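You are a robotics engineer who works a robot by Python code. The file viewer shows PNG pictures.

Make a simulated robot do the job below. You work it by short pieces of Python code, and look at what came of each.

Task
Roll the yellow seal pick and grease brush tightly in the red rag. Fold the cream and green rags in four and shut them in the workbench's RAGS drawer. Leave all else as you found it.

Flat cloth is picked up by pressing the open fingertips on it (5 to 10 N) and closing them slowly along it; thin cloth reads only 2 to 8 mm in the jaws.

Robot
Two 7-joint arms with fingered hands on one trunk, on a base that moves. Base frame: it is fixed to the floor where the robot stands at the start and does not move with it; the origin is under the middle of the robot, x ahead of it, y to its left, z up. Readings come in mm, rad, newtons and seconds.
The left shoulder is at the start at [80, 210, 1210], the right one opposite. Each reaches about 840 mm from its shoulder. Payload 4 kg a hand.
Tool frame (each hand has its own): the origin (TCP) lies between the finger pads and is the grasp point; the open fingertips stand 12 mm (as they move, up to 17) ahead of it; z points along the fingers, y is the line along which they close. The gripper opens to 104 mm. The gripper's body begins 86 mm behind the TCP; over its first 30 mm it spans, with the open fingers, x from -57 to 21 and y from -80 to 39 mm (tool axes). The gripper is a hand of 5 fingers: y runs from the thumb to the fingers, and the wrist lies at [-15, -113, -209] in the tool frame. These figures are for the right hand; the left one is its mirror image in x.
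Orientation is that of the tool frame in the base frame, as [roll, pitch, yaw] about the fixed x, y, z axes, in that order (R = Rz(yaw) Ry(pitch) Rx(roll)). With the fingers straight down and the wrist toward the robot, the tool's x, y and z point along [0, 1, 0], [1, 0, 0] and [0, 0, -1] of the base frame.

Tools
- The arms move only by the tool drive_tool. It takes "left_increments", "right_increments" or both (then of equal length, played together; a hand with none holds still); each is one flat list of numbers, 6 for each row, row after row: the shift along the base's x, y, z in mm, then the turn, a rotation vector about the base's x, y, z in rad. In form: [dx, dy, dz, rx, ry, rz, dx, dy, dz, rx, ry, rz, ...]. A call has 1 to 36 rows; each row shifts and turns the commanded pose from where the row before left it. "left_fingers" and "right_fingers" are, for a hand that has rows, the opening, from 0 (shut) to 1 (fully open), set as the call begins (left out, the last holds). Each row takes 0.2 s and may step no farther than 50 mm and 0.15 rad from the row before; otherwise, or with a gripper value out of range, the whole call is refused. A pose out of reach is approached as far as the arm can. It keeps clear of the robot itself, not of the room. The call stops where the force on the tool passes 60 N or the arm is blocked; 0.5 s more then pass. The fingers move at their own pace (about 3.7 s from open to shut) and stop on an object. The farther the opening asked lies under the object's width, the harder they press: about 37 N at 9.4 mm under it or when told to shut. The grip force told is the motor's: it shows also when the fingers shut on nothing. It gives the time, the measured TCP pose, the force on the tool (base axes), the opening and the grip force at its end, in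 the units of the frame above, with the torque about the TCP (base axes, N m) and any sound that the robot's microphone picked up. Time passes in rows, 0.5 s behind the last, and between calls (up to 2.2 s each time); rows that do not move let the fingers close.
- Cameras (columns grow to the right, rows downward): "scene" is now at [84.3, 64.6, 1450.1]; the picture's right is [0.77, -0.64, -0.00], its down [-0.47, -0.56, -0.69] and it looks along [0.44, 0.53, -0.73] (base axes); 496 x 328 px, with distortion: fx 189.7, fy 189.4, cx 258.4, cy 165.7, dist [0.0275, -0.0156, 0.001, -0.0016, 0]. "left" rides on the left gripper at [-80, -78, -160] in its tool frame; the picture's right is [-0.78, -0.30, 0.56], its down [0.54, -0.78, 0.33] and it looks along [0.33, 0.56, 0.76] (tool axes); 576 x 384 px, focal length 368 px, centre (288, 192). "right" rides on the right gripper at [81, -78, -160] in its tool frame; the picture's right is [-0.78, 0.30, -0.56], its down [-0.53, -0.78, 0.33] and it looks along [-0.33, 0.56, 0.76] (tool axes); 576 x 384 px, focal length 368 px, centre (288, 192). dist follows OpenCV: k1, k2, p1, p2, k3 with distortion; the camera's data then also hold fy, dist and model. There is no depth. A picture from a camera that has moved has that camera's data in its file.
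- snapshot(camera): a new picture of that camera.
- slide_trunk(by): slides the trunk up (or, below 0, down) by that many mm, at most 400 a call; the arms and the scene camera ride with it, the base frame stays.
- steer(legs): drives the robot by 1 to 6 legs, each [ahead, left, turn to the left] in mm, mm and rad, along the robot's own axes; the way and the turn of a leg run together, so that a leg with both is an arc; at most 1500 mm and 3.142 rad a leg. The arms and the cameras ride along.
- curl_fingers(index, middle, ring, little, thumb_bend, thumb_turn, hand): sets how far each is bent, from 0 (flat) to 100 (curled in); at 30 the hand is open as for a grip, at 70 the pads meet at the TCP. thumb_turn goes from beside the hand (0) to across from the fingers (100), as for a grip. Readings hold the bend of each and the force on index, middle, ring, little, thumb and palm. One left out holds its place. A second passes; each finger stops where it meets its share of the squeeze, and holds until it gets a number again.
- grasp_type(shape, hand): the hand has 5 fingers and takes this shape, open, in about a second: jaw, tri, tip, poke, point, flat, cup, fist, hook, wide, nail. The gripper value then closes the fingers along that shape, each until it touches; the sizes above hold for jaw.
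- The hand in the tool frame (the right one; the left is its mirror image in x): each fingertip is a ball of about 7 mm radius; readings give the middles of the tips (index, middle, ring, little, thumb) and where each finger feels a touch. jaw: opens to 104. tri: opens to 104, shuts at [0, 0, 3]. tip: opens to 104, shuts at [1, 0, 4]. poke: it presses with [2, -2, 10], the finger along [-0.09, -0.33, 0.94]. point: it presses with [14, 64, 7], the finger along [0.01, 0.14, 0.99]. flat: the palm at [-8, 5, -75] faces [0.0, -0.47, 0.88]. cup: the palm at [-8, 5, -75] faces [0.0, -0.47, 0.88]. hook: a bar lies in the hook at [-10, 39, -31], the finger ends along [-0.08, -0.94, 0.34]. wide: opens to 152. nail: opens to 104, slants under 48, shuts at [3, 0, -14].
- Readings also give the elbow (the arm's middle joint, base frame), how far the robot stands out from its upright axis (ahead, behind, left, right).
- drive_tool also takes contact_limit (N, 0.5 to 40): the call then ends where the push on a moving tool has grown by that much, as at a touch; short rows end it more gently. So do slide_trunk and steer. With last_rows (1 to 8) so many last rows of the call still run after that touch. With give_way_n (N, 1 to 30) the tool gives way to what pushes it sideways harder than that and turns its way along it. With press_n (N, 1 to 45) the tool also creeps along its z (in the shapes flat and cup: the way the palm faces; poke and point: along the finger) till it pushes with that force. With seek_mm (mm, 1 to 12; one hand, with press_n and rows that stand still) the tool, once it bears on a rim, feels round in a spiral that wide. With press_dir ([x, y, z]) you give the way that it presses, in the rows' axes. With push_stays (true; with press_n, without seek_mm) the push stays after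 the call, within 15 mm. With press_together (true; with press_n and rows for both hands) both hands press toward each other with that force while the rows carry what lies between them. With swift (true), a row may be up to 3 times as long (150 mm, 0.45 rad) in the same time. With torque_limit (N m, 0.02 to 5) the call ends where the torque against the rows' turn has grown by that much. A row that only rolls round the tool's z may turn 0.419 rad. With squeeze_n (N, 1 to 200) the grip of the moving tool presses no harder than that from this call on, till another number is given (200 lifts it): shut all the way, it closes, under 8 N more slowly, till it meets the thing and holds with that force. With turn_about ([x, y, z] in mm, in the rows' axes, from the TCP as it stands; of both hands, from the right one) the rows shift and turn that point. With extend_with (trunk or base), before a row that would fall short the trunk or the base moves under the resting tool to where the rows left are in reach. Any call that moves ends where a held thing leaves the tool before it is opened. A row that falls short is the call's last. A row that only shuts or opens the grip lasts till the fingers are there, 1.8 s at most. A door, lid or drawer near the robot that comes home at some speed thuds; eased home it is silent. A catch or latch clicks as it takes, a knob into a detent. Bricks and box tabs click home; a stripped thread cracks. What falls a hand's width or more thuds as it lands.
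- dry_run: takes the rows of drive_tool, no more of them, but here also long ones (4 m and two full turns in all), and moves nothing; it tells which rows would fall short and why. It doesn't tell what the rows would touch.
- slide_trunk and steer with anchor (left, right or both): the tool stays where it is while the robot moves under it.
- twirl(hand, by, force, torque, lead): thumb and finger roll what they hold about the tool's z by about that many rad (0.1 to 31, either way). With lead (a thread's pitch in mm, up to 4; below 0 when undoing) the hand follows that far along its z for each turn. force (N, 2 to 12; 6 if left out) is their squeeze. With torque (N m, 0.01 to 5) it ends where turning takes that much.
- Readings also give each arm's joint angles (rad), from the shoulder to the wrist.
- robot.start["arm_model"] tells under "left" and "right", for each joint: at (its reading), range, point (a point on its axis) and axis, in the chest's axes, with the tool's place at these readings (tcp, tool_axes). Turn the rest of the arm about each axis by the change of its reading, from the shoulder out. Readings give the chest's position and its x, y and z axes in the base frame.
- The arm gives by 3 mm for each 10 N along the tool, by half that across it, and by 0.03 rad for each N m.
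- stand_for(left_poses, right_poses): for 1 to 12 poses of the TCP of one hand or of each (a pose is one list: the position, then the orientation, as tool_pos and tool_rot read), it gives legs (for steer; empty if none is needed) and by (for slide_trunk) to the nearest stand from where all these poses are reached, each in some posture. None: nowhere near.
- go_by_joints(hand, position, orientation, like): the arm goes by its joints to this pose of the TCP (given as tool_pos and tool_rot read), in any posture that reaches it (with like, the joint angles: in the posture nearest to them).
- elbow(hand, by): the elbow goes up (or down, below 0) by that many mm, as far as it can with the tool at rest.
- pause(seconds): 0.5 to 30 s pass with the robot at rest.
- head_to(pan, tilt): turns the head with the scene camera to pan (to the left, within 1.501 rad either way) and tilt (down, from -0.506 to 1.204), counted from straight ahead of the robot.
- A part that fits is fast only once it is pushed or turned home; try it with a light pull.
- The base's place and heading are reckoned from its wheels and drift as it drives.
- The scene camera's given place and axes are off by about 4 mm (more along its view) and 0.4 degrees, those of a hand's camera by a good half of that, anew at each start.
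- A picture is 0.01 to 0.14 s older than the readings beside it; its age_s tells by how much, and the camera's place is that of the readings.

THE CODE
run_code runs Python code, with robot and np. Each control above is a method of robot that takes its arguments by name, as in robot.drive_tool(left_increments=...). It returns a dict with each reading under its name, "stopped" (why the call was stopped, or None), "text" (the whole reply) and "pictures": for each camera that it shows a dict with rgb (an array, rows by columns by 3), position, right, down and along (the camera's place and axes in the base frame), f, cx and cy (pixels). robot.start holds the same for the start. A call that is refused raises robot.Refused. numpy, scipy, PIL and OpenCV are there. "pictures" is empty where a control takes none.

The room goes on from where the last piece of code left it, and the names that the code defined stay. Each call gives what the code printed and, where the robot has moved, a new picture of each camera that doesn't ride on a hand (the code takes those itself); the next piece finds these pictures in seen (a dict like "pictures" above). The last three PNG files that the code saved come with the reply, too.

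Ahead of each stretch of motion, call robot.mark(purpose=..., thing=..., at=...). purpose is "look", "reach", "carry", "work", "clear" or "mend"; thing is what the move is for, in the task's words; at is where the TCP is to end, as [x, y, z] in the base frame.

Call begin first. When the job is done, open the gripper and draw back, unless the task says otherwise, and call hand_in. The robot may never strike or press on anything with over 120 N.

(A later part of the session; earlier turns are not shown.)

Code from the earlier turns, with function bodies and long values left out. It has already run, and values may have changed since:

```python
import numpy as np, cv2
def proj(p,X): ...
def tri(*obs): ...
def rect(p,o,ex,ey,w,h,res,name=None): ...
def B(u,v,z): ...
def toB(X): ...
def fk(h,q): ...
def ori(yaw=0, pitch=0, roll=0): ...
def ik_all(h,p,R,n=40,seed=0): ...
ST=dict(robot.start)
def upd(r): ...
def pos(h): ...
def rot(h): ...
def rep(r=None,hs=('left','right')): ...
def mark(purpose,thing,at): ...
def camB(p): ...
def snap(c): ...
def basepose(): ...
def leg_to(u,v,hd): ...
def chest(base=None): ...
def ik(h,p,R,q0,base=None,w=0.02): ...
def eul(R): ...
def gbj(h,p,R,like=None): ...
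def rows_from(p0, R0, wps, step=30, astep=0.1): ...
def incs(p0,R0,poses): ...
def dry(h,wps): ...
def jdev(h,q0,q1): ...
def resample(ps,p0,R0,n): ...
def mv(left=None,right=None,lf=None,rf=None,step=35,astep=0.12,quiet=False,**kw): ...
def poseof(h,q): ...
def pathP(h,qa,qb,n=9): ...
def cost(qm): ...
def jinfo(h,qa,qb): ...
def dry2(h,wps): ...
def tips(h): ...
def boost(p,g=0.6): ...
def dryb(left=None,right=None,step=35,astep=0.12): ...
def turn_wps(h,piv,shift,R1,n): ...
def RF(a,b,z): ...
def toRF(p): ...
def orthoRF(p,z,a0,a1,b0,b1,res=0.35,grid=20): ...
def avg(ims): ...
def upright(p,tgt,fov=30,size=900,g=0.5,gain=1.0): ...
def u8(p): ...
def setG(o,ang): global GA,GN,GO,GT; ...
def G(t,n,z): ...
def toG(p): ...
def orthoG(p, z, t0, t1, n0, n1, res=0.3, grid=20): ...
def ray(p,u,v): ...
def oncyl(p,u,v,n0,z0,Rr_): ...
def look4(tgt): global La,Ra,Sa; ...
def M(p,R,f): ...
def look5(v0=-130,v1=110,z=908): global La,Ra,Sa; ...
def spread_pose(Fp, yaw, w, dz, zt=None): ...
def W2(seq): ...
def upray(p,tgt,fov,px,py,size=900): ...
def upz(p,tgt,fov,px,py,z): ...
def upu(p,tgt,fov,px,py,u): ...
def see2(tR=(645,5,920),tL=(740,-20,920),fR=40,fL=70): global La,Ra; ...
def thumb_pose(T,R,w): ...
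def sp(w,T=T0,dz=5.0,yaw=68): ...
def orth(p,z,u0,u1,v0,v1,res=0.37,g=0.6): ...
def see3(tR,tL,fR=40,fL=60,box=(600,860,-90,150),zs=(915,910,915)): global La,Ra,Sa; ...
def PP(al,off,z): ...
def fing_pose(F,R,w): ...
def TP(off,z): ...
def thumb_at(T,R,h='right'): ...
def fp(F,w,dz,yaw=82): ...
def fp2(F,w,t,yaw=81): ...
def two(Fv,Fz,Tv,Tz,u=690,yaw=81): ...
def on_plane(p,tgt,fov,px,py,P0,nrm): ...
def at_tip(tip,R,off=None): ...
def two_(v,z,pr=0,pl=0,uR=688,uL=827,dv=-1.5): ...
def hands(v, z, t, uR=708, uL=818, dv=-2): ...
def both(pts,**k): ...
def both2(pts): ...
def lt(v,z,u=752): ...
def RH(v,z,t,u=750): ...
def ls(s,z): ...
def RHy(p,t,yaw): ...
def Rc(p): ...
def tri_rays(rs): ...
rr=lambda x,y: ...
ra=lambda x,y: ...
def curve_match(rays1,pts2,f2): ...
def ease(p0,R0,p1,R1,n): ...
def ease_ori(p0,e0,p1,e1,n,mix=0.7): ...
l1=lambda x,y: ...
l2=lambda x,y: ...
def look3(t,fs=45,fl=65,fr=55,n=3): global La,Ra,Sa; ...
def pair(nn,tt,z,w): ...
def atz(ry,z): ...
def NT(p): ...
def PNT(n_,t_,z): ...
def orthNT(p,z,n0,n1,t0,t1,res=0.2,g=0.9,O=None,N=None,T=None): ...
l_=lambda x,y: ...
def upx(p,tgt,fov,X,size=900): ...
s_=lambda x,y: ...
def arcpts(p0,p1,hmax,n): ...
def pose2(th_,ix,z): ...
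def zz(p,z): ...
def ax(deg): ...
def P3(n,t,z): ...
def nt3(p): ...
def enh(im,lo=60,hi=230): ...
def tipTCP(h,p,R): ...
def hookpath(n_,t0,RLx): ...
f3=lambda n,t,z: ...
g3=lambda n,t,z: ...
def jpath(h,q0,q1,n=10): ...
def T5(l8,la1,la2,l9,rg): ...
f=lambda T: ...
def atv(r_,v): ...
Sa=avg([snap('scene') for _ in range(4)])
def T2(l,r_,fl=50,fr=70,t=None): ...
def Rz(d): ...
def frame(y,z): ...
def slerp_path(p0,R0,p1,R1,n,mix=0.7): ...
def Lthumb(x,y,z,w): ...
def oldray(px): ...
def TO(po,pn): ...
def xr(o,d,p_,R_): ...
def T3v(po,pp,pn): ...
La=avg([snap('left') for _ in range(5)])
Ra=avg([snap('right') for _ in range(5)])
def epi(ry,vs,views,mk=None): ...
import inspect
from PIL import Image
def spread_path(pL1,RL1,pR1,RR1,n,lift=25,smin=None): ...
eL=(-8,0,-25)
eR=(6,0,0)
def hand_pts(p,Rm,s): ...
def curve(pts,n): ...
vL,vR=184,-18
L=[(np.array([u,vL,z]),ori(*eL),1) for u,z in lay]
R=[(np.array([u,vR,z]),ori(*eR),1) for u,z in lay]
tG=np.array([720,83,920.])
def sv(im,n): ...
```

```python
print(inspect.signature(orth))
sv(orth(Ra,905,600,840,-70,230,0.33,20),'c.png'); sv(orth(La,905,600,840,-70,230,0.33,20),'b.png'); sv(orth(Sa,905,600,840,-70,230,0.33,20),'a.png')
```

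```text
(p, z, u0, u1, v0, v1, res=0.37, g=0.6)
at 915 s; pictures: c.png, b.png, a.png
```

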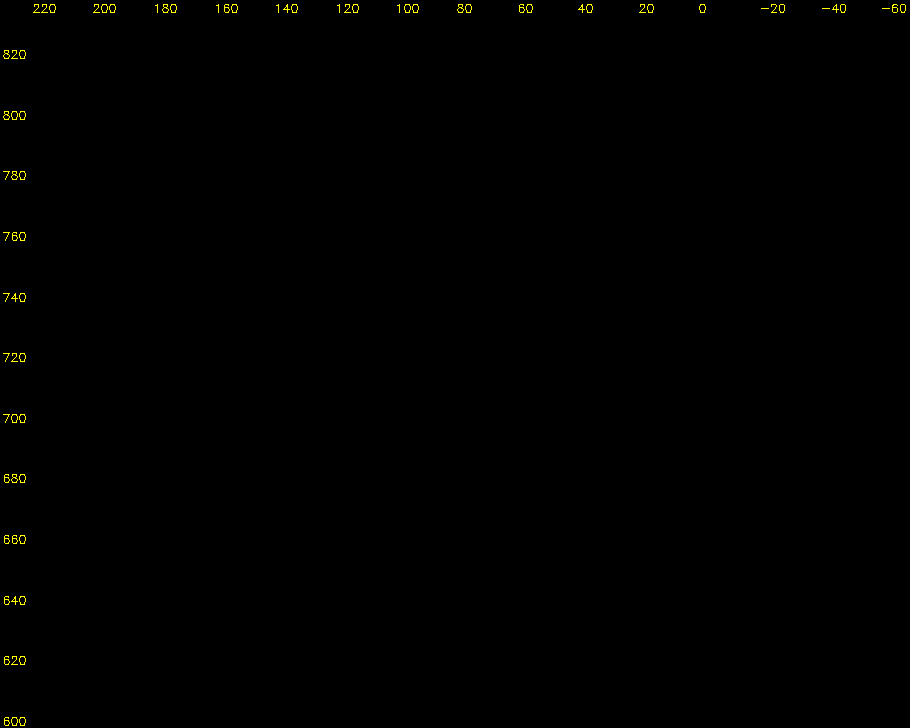

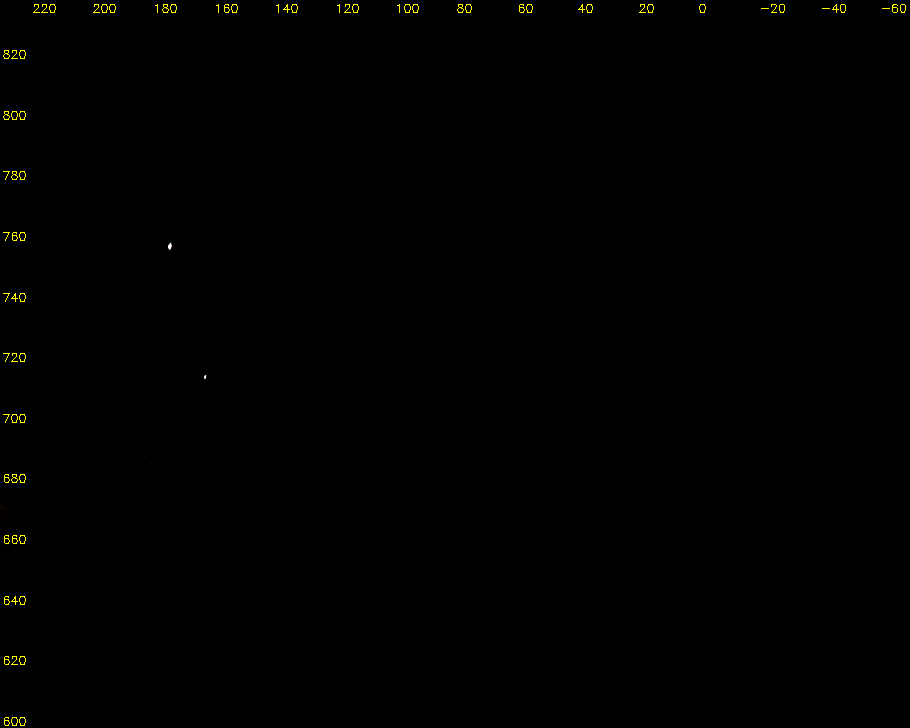

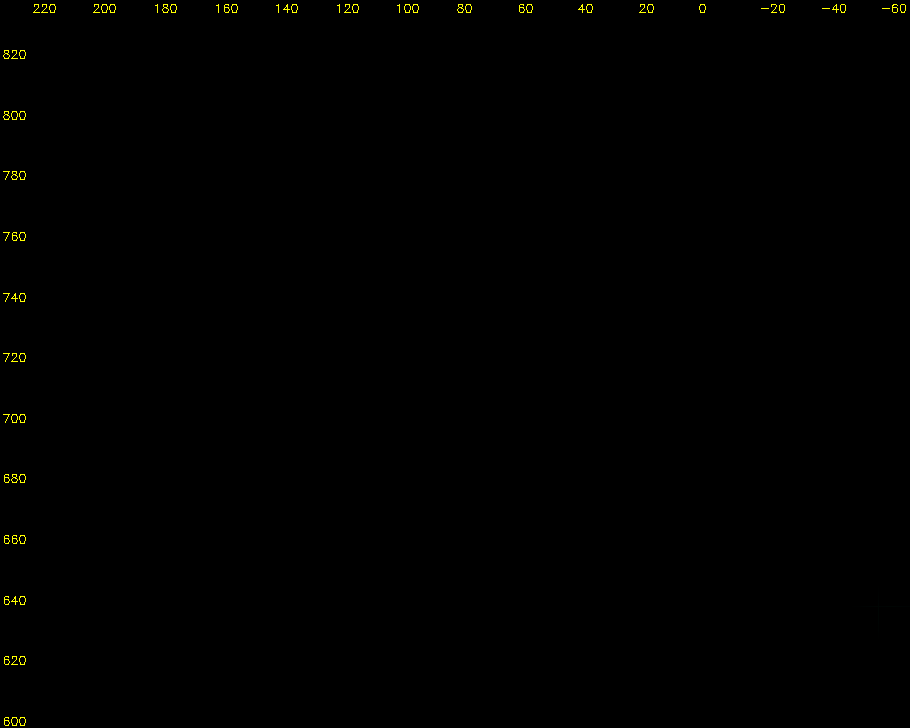

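```python
sv(orth(Ra,905,600,840,-70,230,0.33),'c.png'); sv(orth(La,905,600,840,-70,230,0.33),'b.png'); sv(orth(Sa,905,600,840,-70,230,0.33),'a.png')
```

```text
at 915 s; pictures: c.png, b.png, a.png
```

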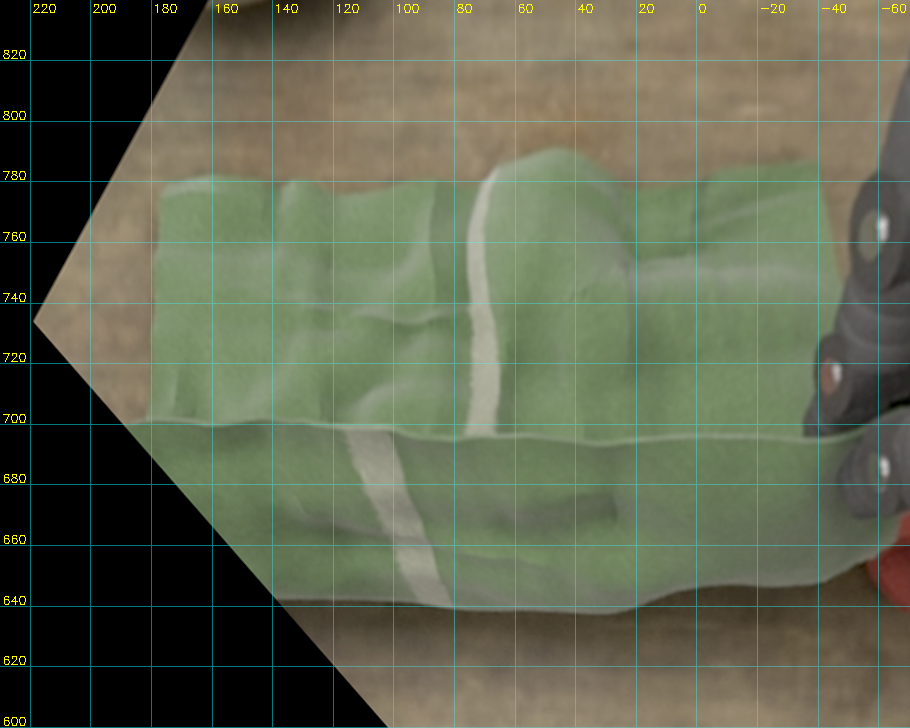

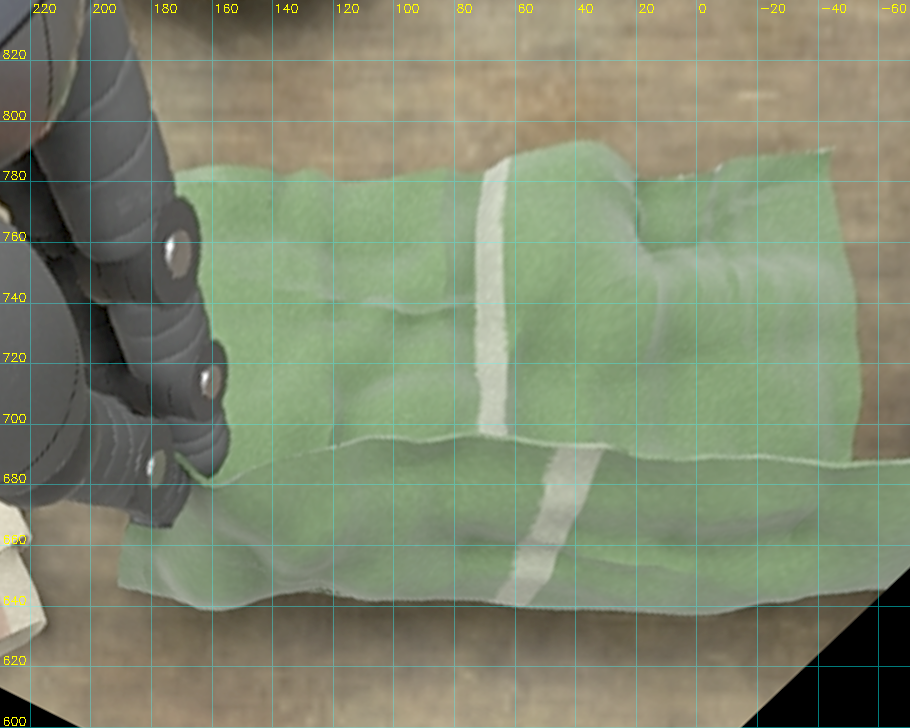

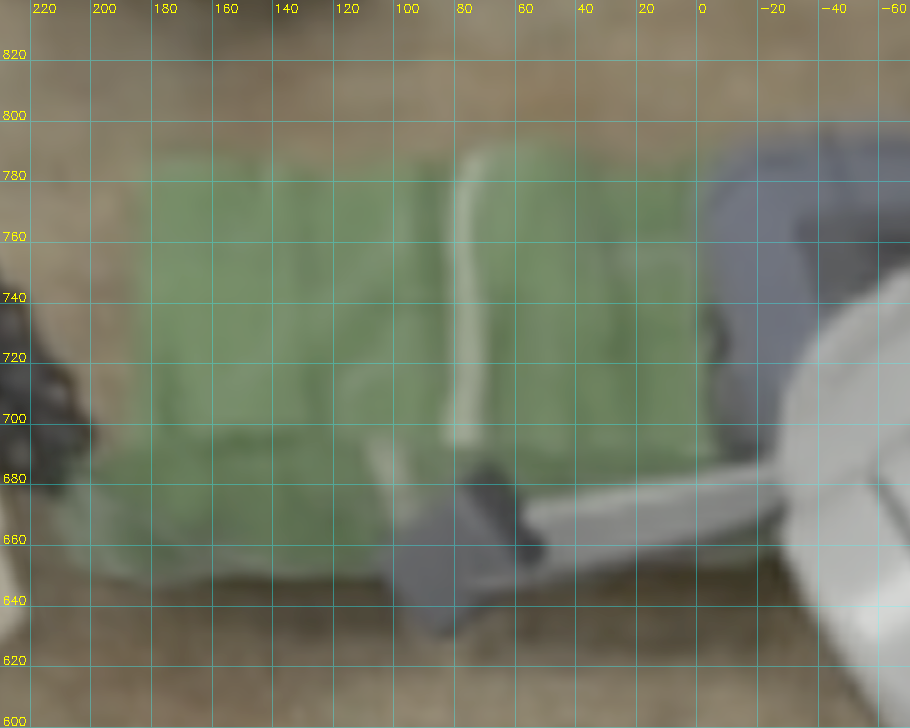

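```python
back=curve([(645,1012),(690,1004),(730,973),(759,926)],14)
L2=[];R2=[]
for i,(u,z) in enumerate(back):
    s=(i+1)/14; sv_=min(1,1.5*s)
    L2.append((np.array([u,vL-15*sv_,z]),ori(eL[0],-18*s,eL[2]),1))
    R2.append((np.array([u+4*s,vR-15*sv_,z]),ori(eR[0],-18*s,eR[2]),1))
dryb(left=L2,right=R2)
```

```text
14 ['every row is in reach']
at 915 s; pictures: scene
```

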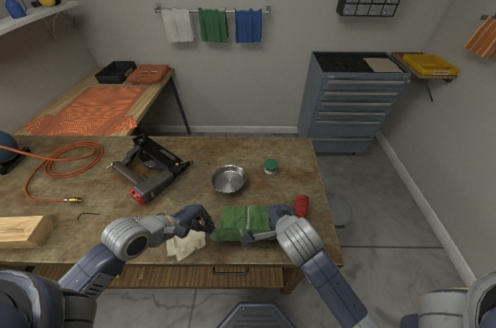

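```python
L2=[(p,ori(eL[0],-12*(i+1)/14,eL[2]),1) for i,(p,_,_) in enumerate(L2)]
mark('work','green rag',R2[-1][0])
r=mv(left=L2,right=R2)
tG=np.array([730,70,915.])
look3(tG,28,65,65,3)
```

```text
left p [758.6 169.6 926.7] z [-0.25 -0.38 -0.89] y [ 0.96 -0.22 -0.18] F [-2.3  0.3  0.4] w 0.0 gf 15.3 ff [0.0, 0.0, 0.1, 0.1, 0.0, 0.0] elb [ 445.  441. 1137.] q [ 1.13  0.76 -1.66  1.55  1.03 -0.92  0.35]
right p [762.8 -32.8 925.7] z [-0.3  -0.03 -0.95] y [ 0.95  0.1  -0.3 ] F [1.4 0.2 2.5] w 0.0 gf 15.1 ff [0.0, 0.1, 0.0, 0.0, 0.1, 0.1] elb [ 434.  -91. 1070.] q [-0.83  0.4   0.66  1.5  -0.26 -1.48  0.04]
  > left joints allow a turn about the tool's z of: [2.094, -2.967]
  > right joints allow a turn about the tool's z of: [2.094, -2.269]
at 918 s; pictures: scene, a.png, b.png, c.png
```

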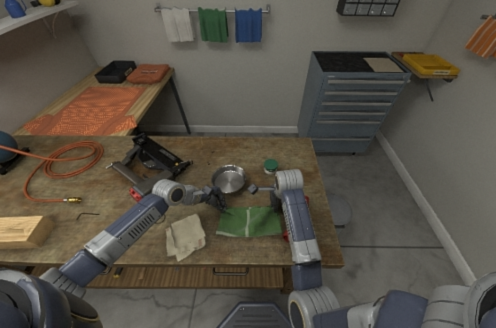

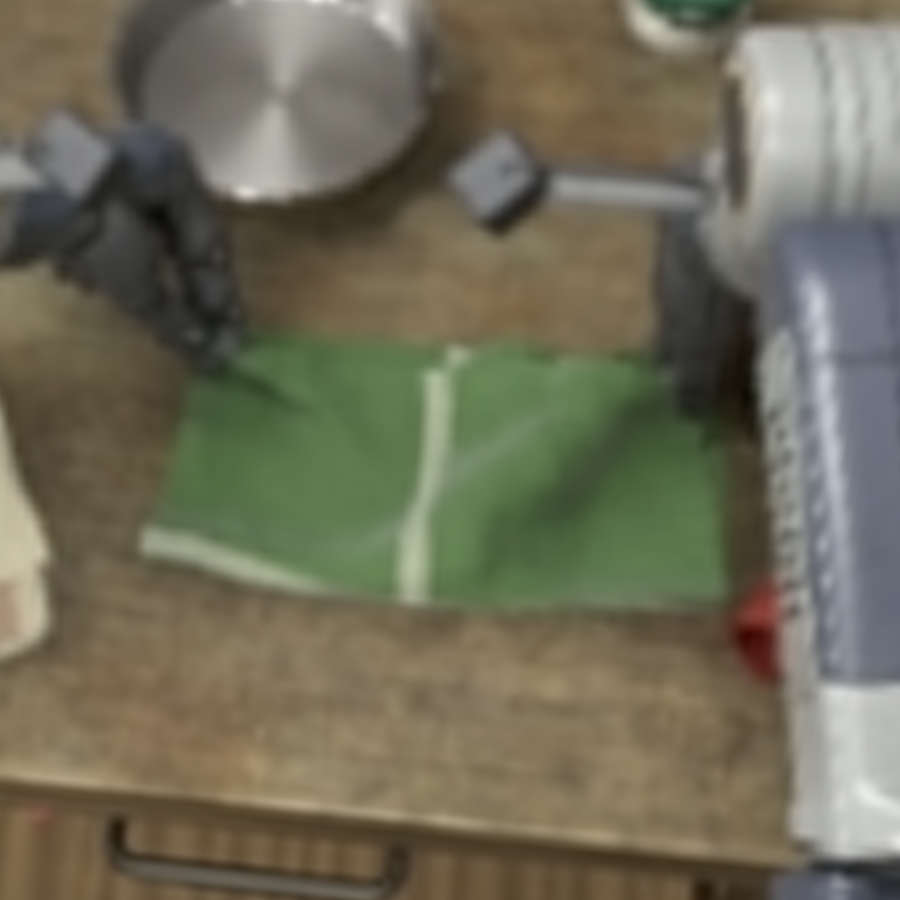

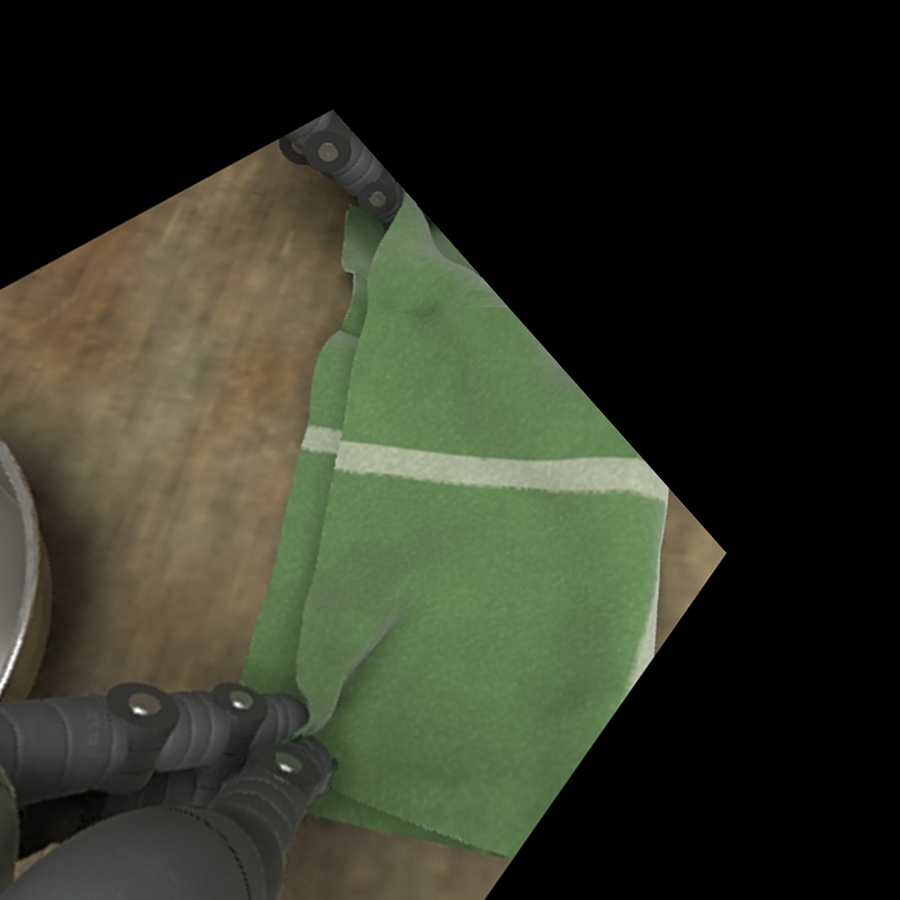

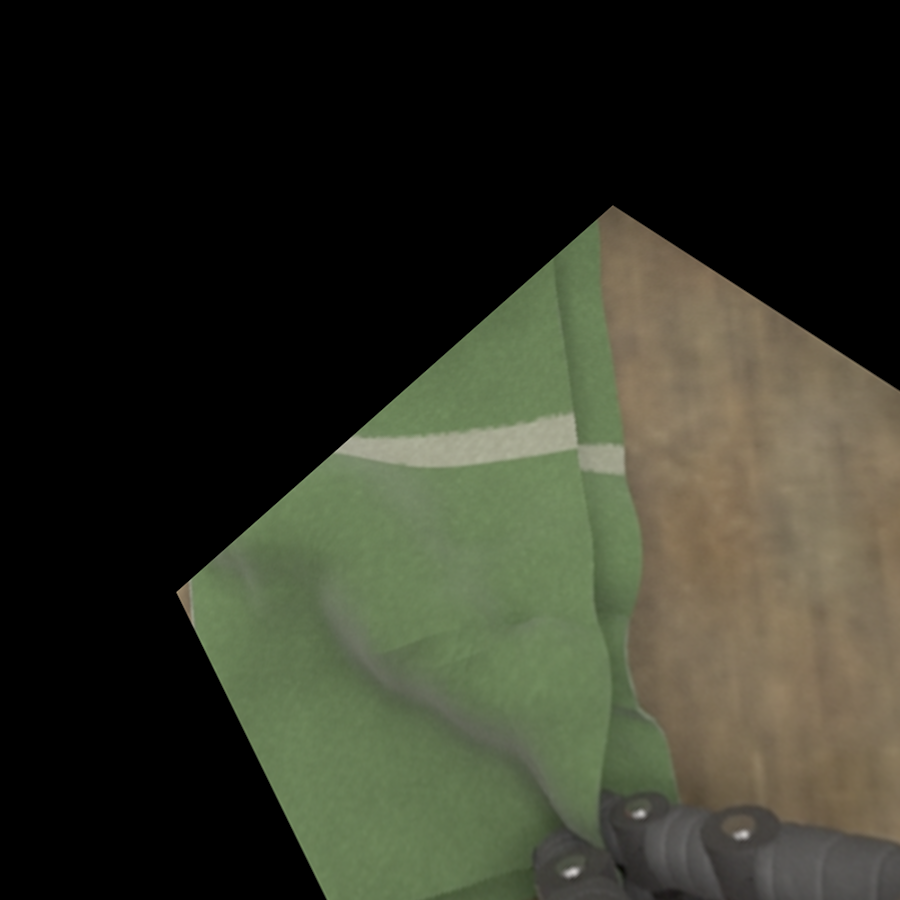

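```python
print(tri_rays([upray(La,tG,65,338,456),upray(Ra,tG,65,575,430)]))
print(tri_rays([upray(La,tG,65,304,438),upray(Ra,tG,65,624,458)]))
sv(orth(Ra,906,620,820,-70,230,0.33),'c.png'); sv(orth(La,906,620,820,-70,230,0.33),'b.png'); sv(orth(Sa,906,620,820,-70,230,0.33),'a.png')
```

```text
(array([766. ,  74.7, 908.5]), [0.9, 0.9])
(array([780.5,  66.9, 902.7]), [1.0, 1.0])
at 918 s; pictures: c.png, b.png, a.png
```

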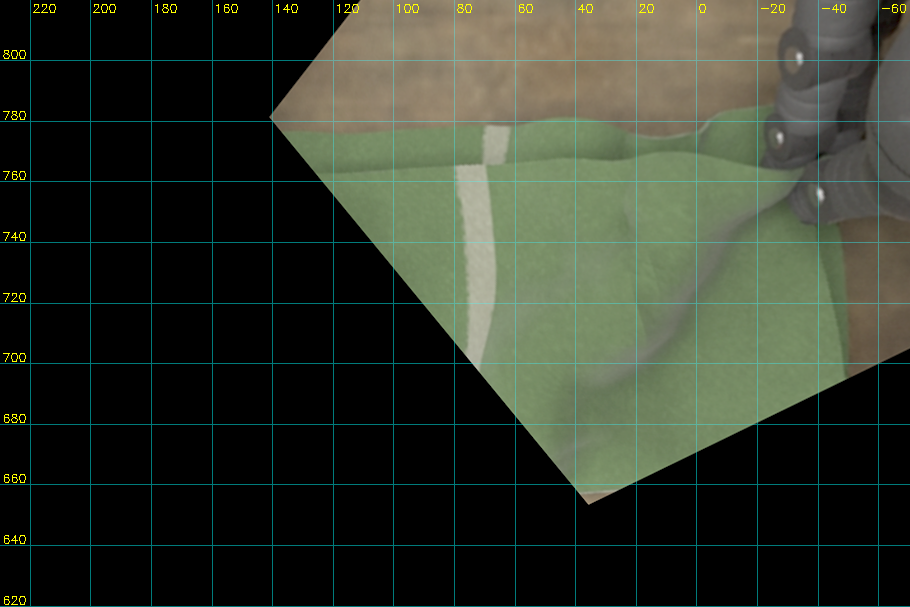

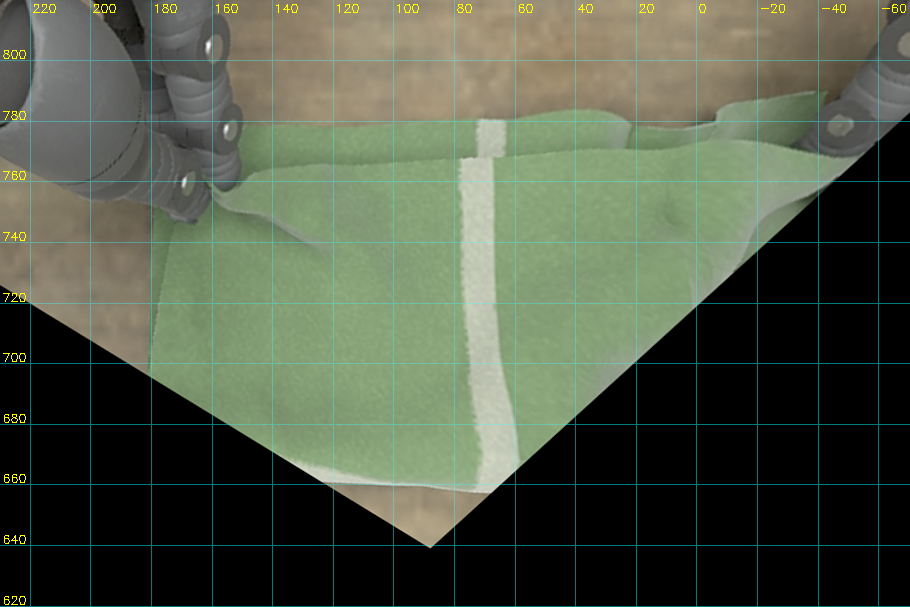

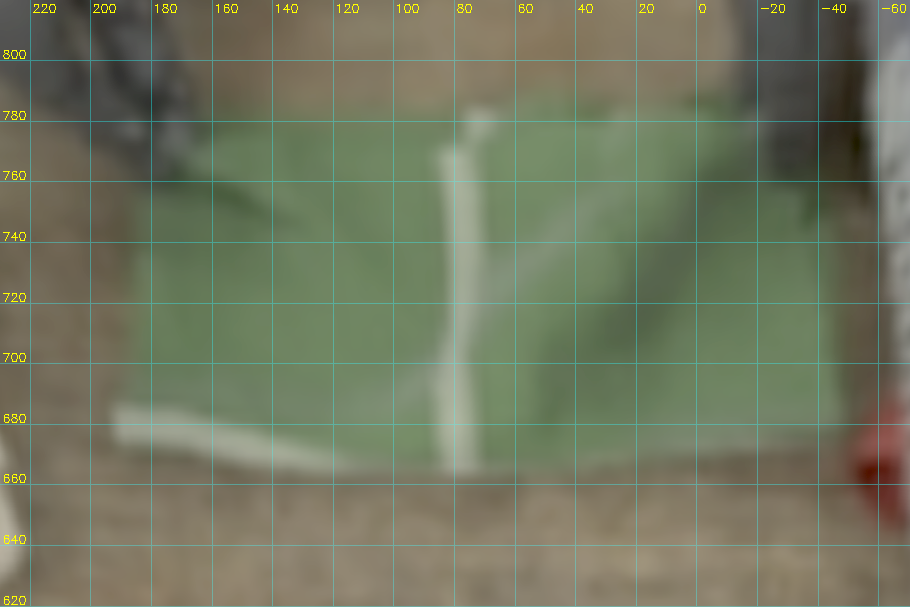

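```python
pl=np.array([764,167,920.]); pr=np.array([770,-37,920.])
RL=L2[-1][1]; RR=R2[-1][1]
mark('work','green rag',pr)
r=mv(left=[(pl,RL,3)],right=[(pr,RR,3)])
mark('clear','green rag',pr+np.array([0,0,70.]))
r=mv(left=[(pl+np.array([0,0,3.]),RL,3),(pl+np.array([0,1,10.]),RL,3),(pl+np.array([-3,8,60.]),RL,4)],right=[(pr+np.array([0,0,3.]),RR,3),(pr+np.array([0,0,10.]),RR,3),(pr+np.array([0,-4,60.]),RR,4)],lf=0.24,rf=0.26)
look3(tG,28,60,60,3)
```

```text
left p [764.5 166.6 919.8] z [-0.27 -0.38 -0.88] y [ 0.95 -0.22 -0.2 ] F [-1.7  0.1  1.5] w 0.0 gf 15.2 ff [0.0, 0.0, 0.0, 0.0, 0.0, 0.1] elb [ 453.  439. 1136.] q [ 1.08  0.76 -1.64  1.5   1.04 -0.92  0.35]
right p [770.3 -36.9 919.9] z [-0.31 -0.03 -0.95] y [ 0.94  0.09 -0.31] F [ 1.3 -1.5  2.5] w 0.0 gf 14.9 ff [0.0, 0.1, 0.0, 0.0, 0.0, 0.0] elb [ 440.  -88. 1072.] q [-0.81  0.42  0.67  1.46 -0.27 -1.46  0.03]
  > left joints allow a turn about the tool's z of: [1.92, -2.793]
  > right joints allow a turn about the tool's z of: [1.92, -2.094]
left p [760.6 175.2 979.7] z [-0.26 -0.38 -0.89] y [ 0.96 -0.22 -0.19] F [-1.3 -0.2  0.1] w 26.4 gf 0.0 ff [0.0, 0.1, 0.0, 0.0, 0.0, 0.0] elb [ 457.  457. 1156.] q [ 1.11  0.86 -1.59  1.66  1.08 -1.04  0.44]
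right p [770.1 -40.9 980.4] z [-0.3  -0.03 -0.95] y [ 0.95  0.1  -0.31] F [ 1.6 -0.4 -0.1] w 29.8 gf 0.1 ff [0.1, 0.0, 0.0, 0.0, 0.0, 0.1] elb [ 457.  -76. 1080.] q [-0.78  0.5   0.64  1.58 -0.3  -1.64 -0.03]
  > left joints allow a turn about the tool's z of: [2.443, -2.967]
  > right joints allow a turn about the tool's z of: [2.094, -2.443]
at 921 s; pictures: scene, a.png, b.png, c.png
```

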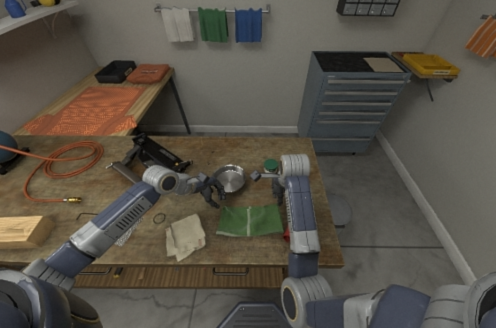

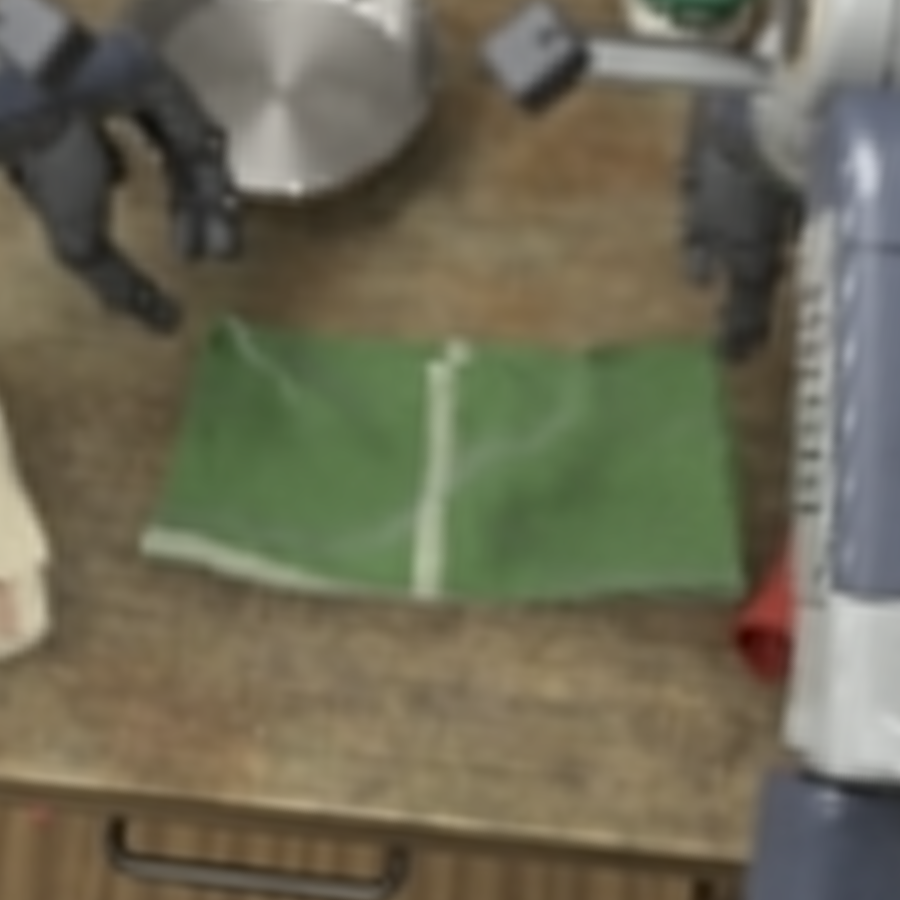

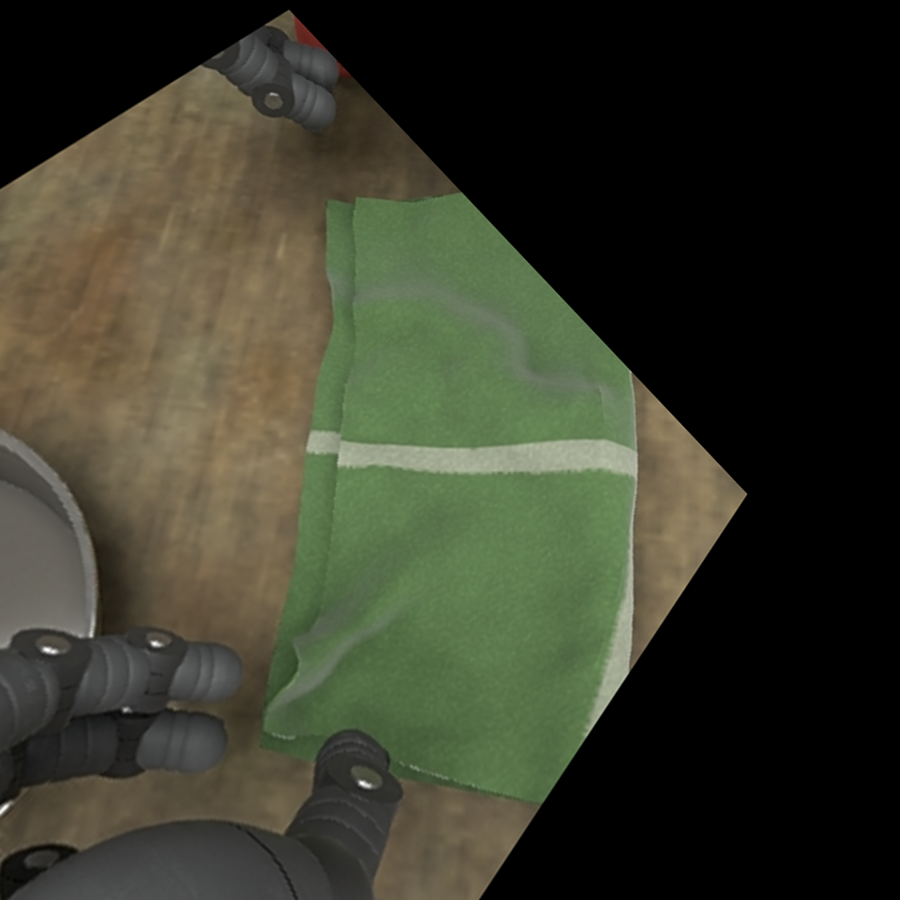

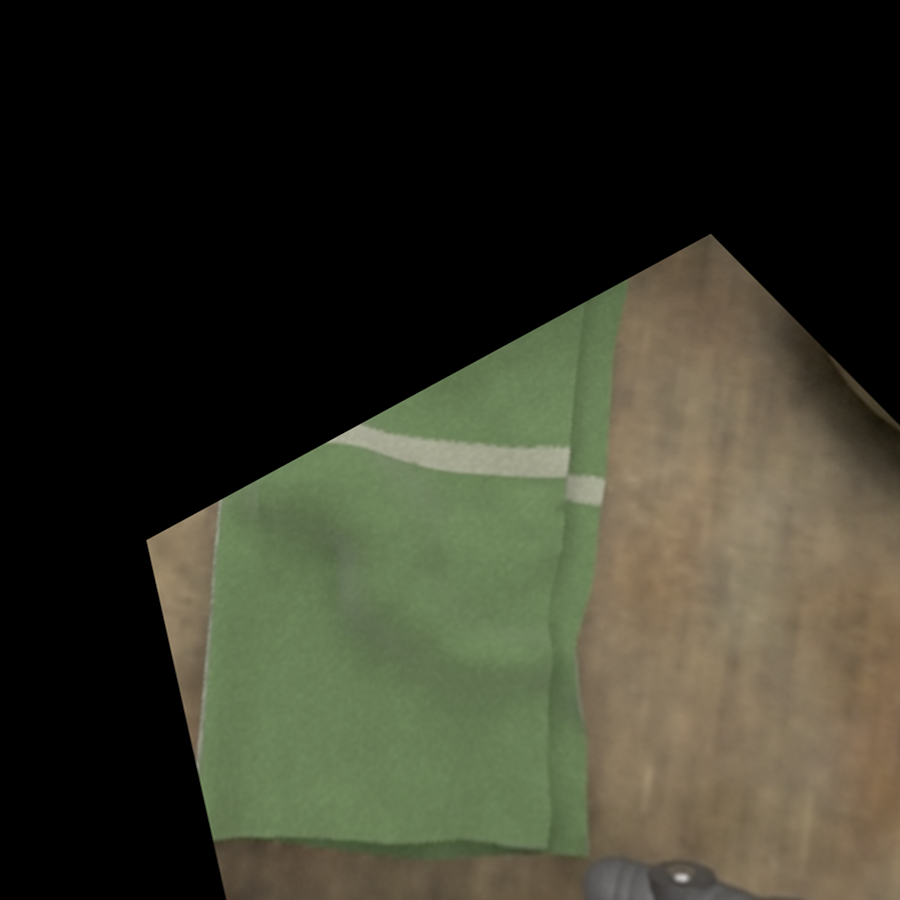

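```python
GS,GL,GR=Sa,La,Ra
sv(orth(Sa,905,540,840,-120,420,0.6),'a.png'); sv(orth(Ra,905,620,820,-70,230,0.33),'c.png')
sv(upright(Sa,np.array([570,130,790.]),40),'b.png')
```

```text
at 921 s; pictures: a.png, c.png, b.png
```

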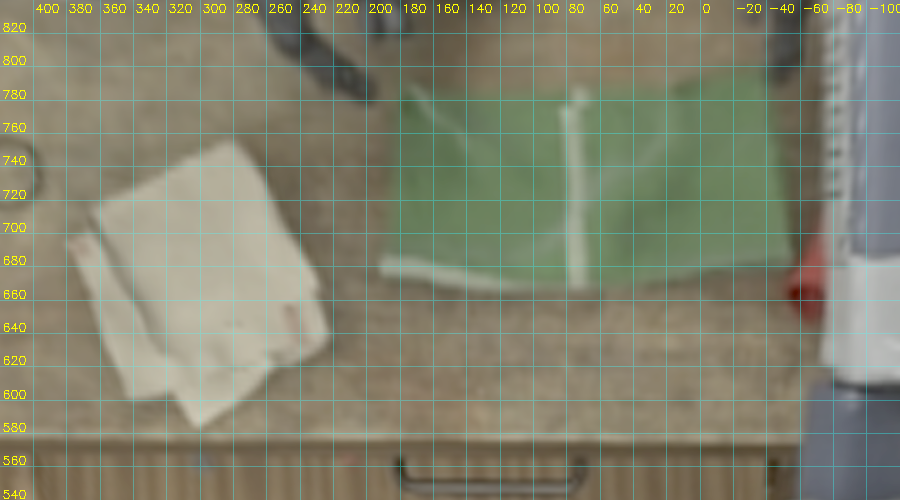

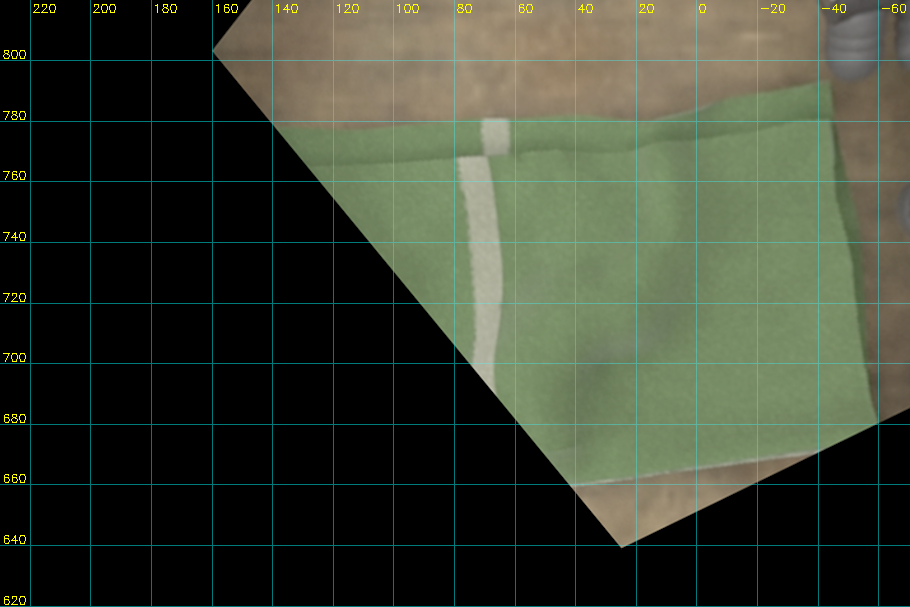

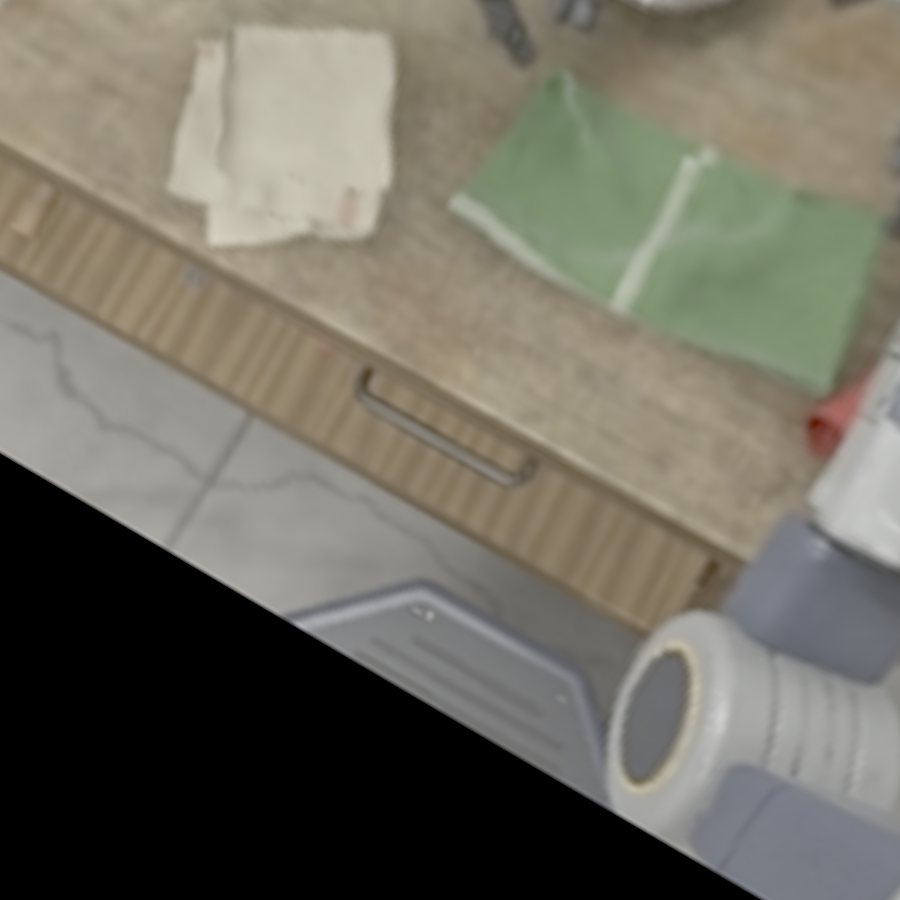

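```python
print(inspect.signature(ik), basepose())
print({k:ST[k] for k in ST if 'chest' in k or 'stand' in k or 'out' in k})
print([ (j['range']) for j in robot.start['arm_model']['right']['joints']] if 'joints' in robot.start['arm_model']['right'] else robot.start['arm_model']['right'].keys())
# probe how near the trunk the wrist may come at drawer height (trunk as is)
for z in (900,1000):
  for du in (520,470,430,400,370):
    p=np.array([296+du,36,z]); 
    print(z,du,end=' '); dryb(right=[(np.array([800,0,1000.]),ori(0,30,0),6),(p,ori(0,60,0),10)])
```

```text
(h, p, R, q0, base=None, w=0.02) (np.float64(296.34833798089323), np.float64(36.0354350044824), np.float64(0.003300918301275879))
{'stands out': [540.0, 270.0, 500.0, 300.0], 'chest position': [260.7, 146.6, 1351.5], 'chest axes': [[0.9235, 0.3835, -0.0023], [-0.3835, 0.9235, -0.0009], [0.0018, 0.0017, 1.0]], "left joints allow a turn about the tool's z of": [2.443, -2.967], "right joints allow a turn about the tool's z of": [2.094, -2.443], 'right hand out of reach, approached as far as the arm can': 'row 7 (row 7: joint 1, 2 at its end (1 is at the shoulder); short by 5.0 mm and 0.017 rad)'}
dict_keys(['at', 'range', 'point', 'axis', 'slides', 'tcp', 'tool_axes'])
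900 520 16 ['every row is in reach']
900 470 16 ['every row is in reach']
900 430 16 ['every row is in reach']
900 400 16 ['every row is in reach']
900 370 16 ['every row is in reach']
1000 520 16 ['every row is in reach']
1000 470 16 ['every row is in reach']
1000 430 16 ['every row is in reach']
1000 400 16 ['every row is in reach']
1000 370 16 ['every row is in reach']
at 921 s; pictures: scene
```

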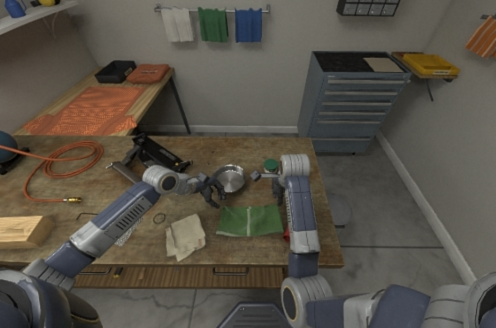

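```python
print(robot.start['arm_model']['right']['range'])
for z in (930,):
  for du in (340,310,280,250,220):
    p=np.array([296+du,36,z]); 
    print(z,du,end=' '); dryb(right=[(np.array([800,0,1000.]),ori(0,30,0),6),(p,ori(0,60,0),14)])
print('side, fingers pointing left')
for z in (900,):
  for du in (220,190,160,130,100):
    p=np.array([296+du,36,z]); 
    print(z,du,end=' '); dryb(right=[(np.array([650,0,1000.]),ori(60,10,0),8),(p,ori(90,45,0),14)])
```

```text
[[-1.8675, 1.8675], [-1.15192, 2.16421], [-2.56563, 2.56563], [0.03491, 2.56563], [-2.86234, 2.86234], [-2.00713, 2.00713], [-3.00197, 3.00197]]
930 340 20 ['every row is in reach']
930 310 20 ['every row is in reach']
930 280 20 ['every row is in reach']
930 250 20 ['every row is in reach']
930 220 20 ['every row is in reach']
side, fingers pointing left
900 220 22 ['every row is in reach']
900 190 22 ['every row is in reach']
900 160 22 ['every row is in reach']
900 130 22 ['every row is in reach']
900 100 22 ['every row is in reach']
at 921 s; pictures: scene
```

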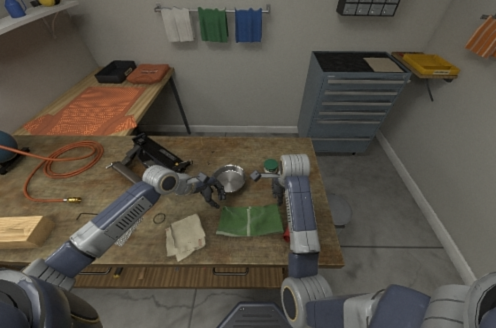

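```python
for z in (900,):
  for du in (190,160,130,100):
    p=np.array([296+du,36,z]); 
    print(z,du,end=' '); dryb(right=[(np.array([800,0,1000.]),ori(0,30,0),6),(p,ori(0,60,0),16)])
for z in (850,):
  for du in (70,40,10,-30,-70):
    p=np.array([296+du,36,z]); 
    print(z,du,end=' '); dryb(right=[(np.array([650,0,1000.]),ori(60,10,0),8),(p,ori(90,45,0),16)])
```

```text
900 190 22 ["right hand would fall short: row 22 (row 22: the arm would meet the robot's body; short by 21.0 mm and 0.035 rad; no clear posture reaches the last pose from here; it does with the base -71.0 mm ahead and 71.0 to the left; it does with the tool turned by [-0.192, 0.489, 0.0] rad about the base axes; with extend_with the robot looks for a place from which the rows are in reach)"]
900 160 22 ["right hand would fall short: row 20, 21, 22 (row 20: the arm would meet the robot's body; short by 8.0 mm and 0.017 rad; no clear posture reaches the last pose from here; it does with the base -71.0 mm ahead and 71.0 to the left; it does with the tool turned by [0.244, 0.105, 0.454] rad about the base axes; with extend_with the robot looks for a place from which the rows are in reach)"]
900 130 22 ["right hand would fall short: row 19, 20, 21, 22 (row 19: the arm would meet the robot's body; short by 12.0 mm and 0.017 rad; no clear posture reaches the last pose from here; it does with the base -100.0 mm ahead and 0.0 to the left; with extend_with the robot looks for a place from which the rows are in reach)"]
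900 100 22 ["right hand would fall short: row 18, 19, 20, 21, 22 (row 18: the arm would meet the robot's body; short by 9.0 mm and 0.017 rad; no clear posture reaches the last pose from here; it does with the base 0.0 mm ahead and 200.0 to the left; with extend_with the robot looks for a place from which the rows are in reach)"]
850 70 24 ['every row is in reach']
850 40 24 ['every row is in reach']
850 10 24 ['every row is in reach']
850 -30 24 ['every row is in reach']
850 -70 24 ["right hand would fall short: row 23, 24 (row 23: the arm would meet the robot's body; short by 8.0 mm and 0.017 rad; no clear posture reaches the last pose from here; it does with the base -71.0 mm ahead and 71.0 to the left; with extend_with the robot looks for a place from which the rows are in reach)"]
at 921 s; pictures: scene
```

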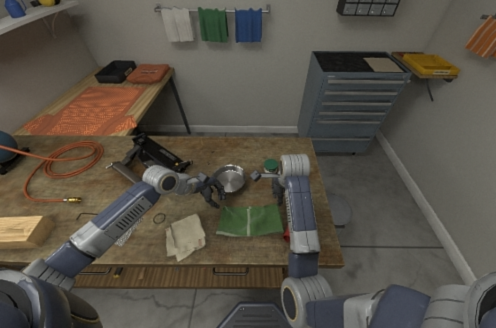

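```python
for du in (0,60):
  for z in (900,960,1020,1080):
    p=np.array([296+du,36,z]); 
    print(du,z,end=' '); dryb(right=[(np.array([650,0,950.]),ori(60,10,0),8),(np.array([480,0,z]),ori(90,70,0),10),(p,ori(90,80,0),8)])
```

```text
0 900 26 ['every row is in reach']
0 960 26 ['every row is in reach']
0 1020 26 ['every row is in reach']
0 1080 26 ['every row is in reach']
60 900 26 ['every row is in reach']
60 960 26 ['every row is in reach']
60 1020 26 ['every row is in reach']
60 1080 26 ['every row is in reach']
at 921 s; pictures: scene
```

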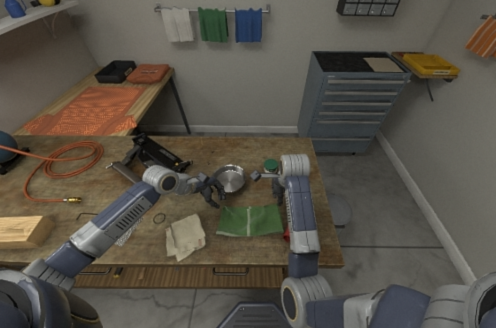

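```python
mark('reach','RAGS drawer',np.array([545,126,790.]))
r=robot.steer(legs=[leg_to(170,60,0)]); upd(r); print(r['stopped'],basepose(),pos('left'),pos('right'))
Sa=avg('scene',5)
sv(upright(Sa,np.array([570,130,790.]),35),'a.png')
sv(upright(Sa,np.array([570,700,790.]),35),'b.png')
```

```text
None (np.float64(170.31446530306647), np.float64(59.44874185826445), np.float64(0.0003009183012758765)) [632.456 198.37  979.7  ] [641.022 -17.436 980.3  ]
Traceback (most recent call last):
  File "code477", line 3, in <module>
    Sa=avg('scene',5)
TypeError: avg() takes 1 positional argument but 2 were given
at 923 s; pictures: scene
```

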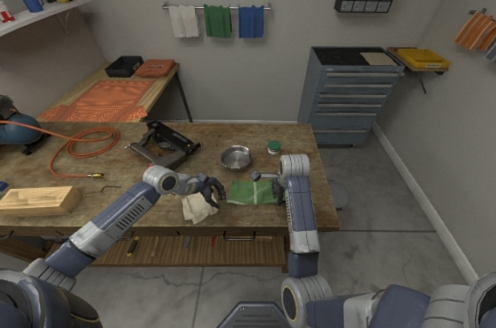

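```python
Sa=avg([snap('scene') for _ in range(6)])
sv(upright(Sa,np.array([570,130,800.]),30,g=0.45),'a.png')
sv(upright(Sa,np.array([570,700,800.]),30,g=0.45),'b.png')
st=robot.start['pictures']['scene']
print(st['position'])
Image.fromarray(st['rgb']).resize((1488,984),Image.BICUBIC).save('c.png')
```

```text
[  84.3   64.6 1450.1]
at 923 s; pictures: a.png, b.png, c.png
```

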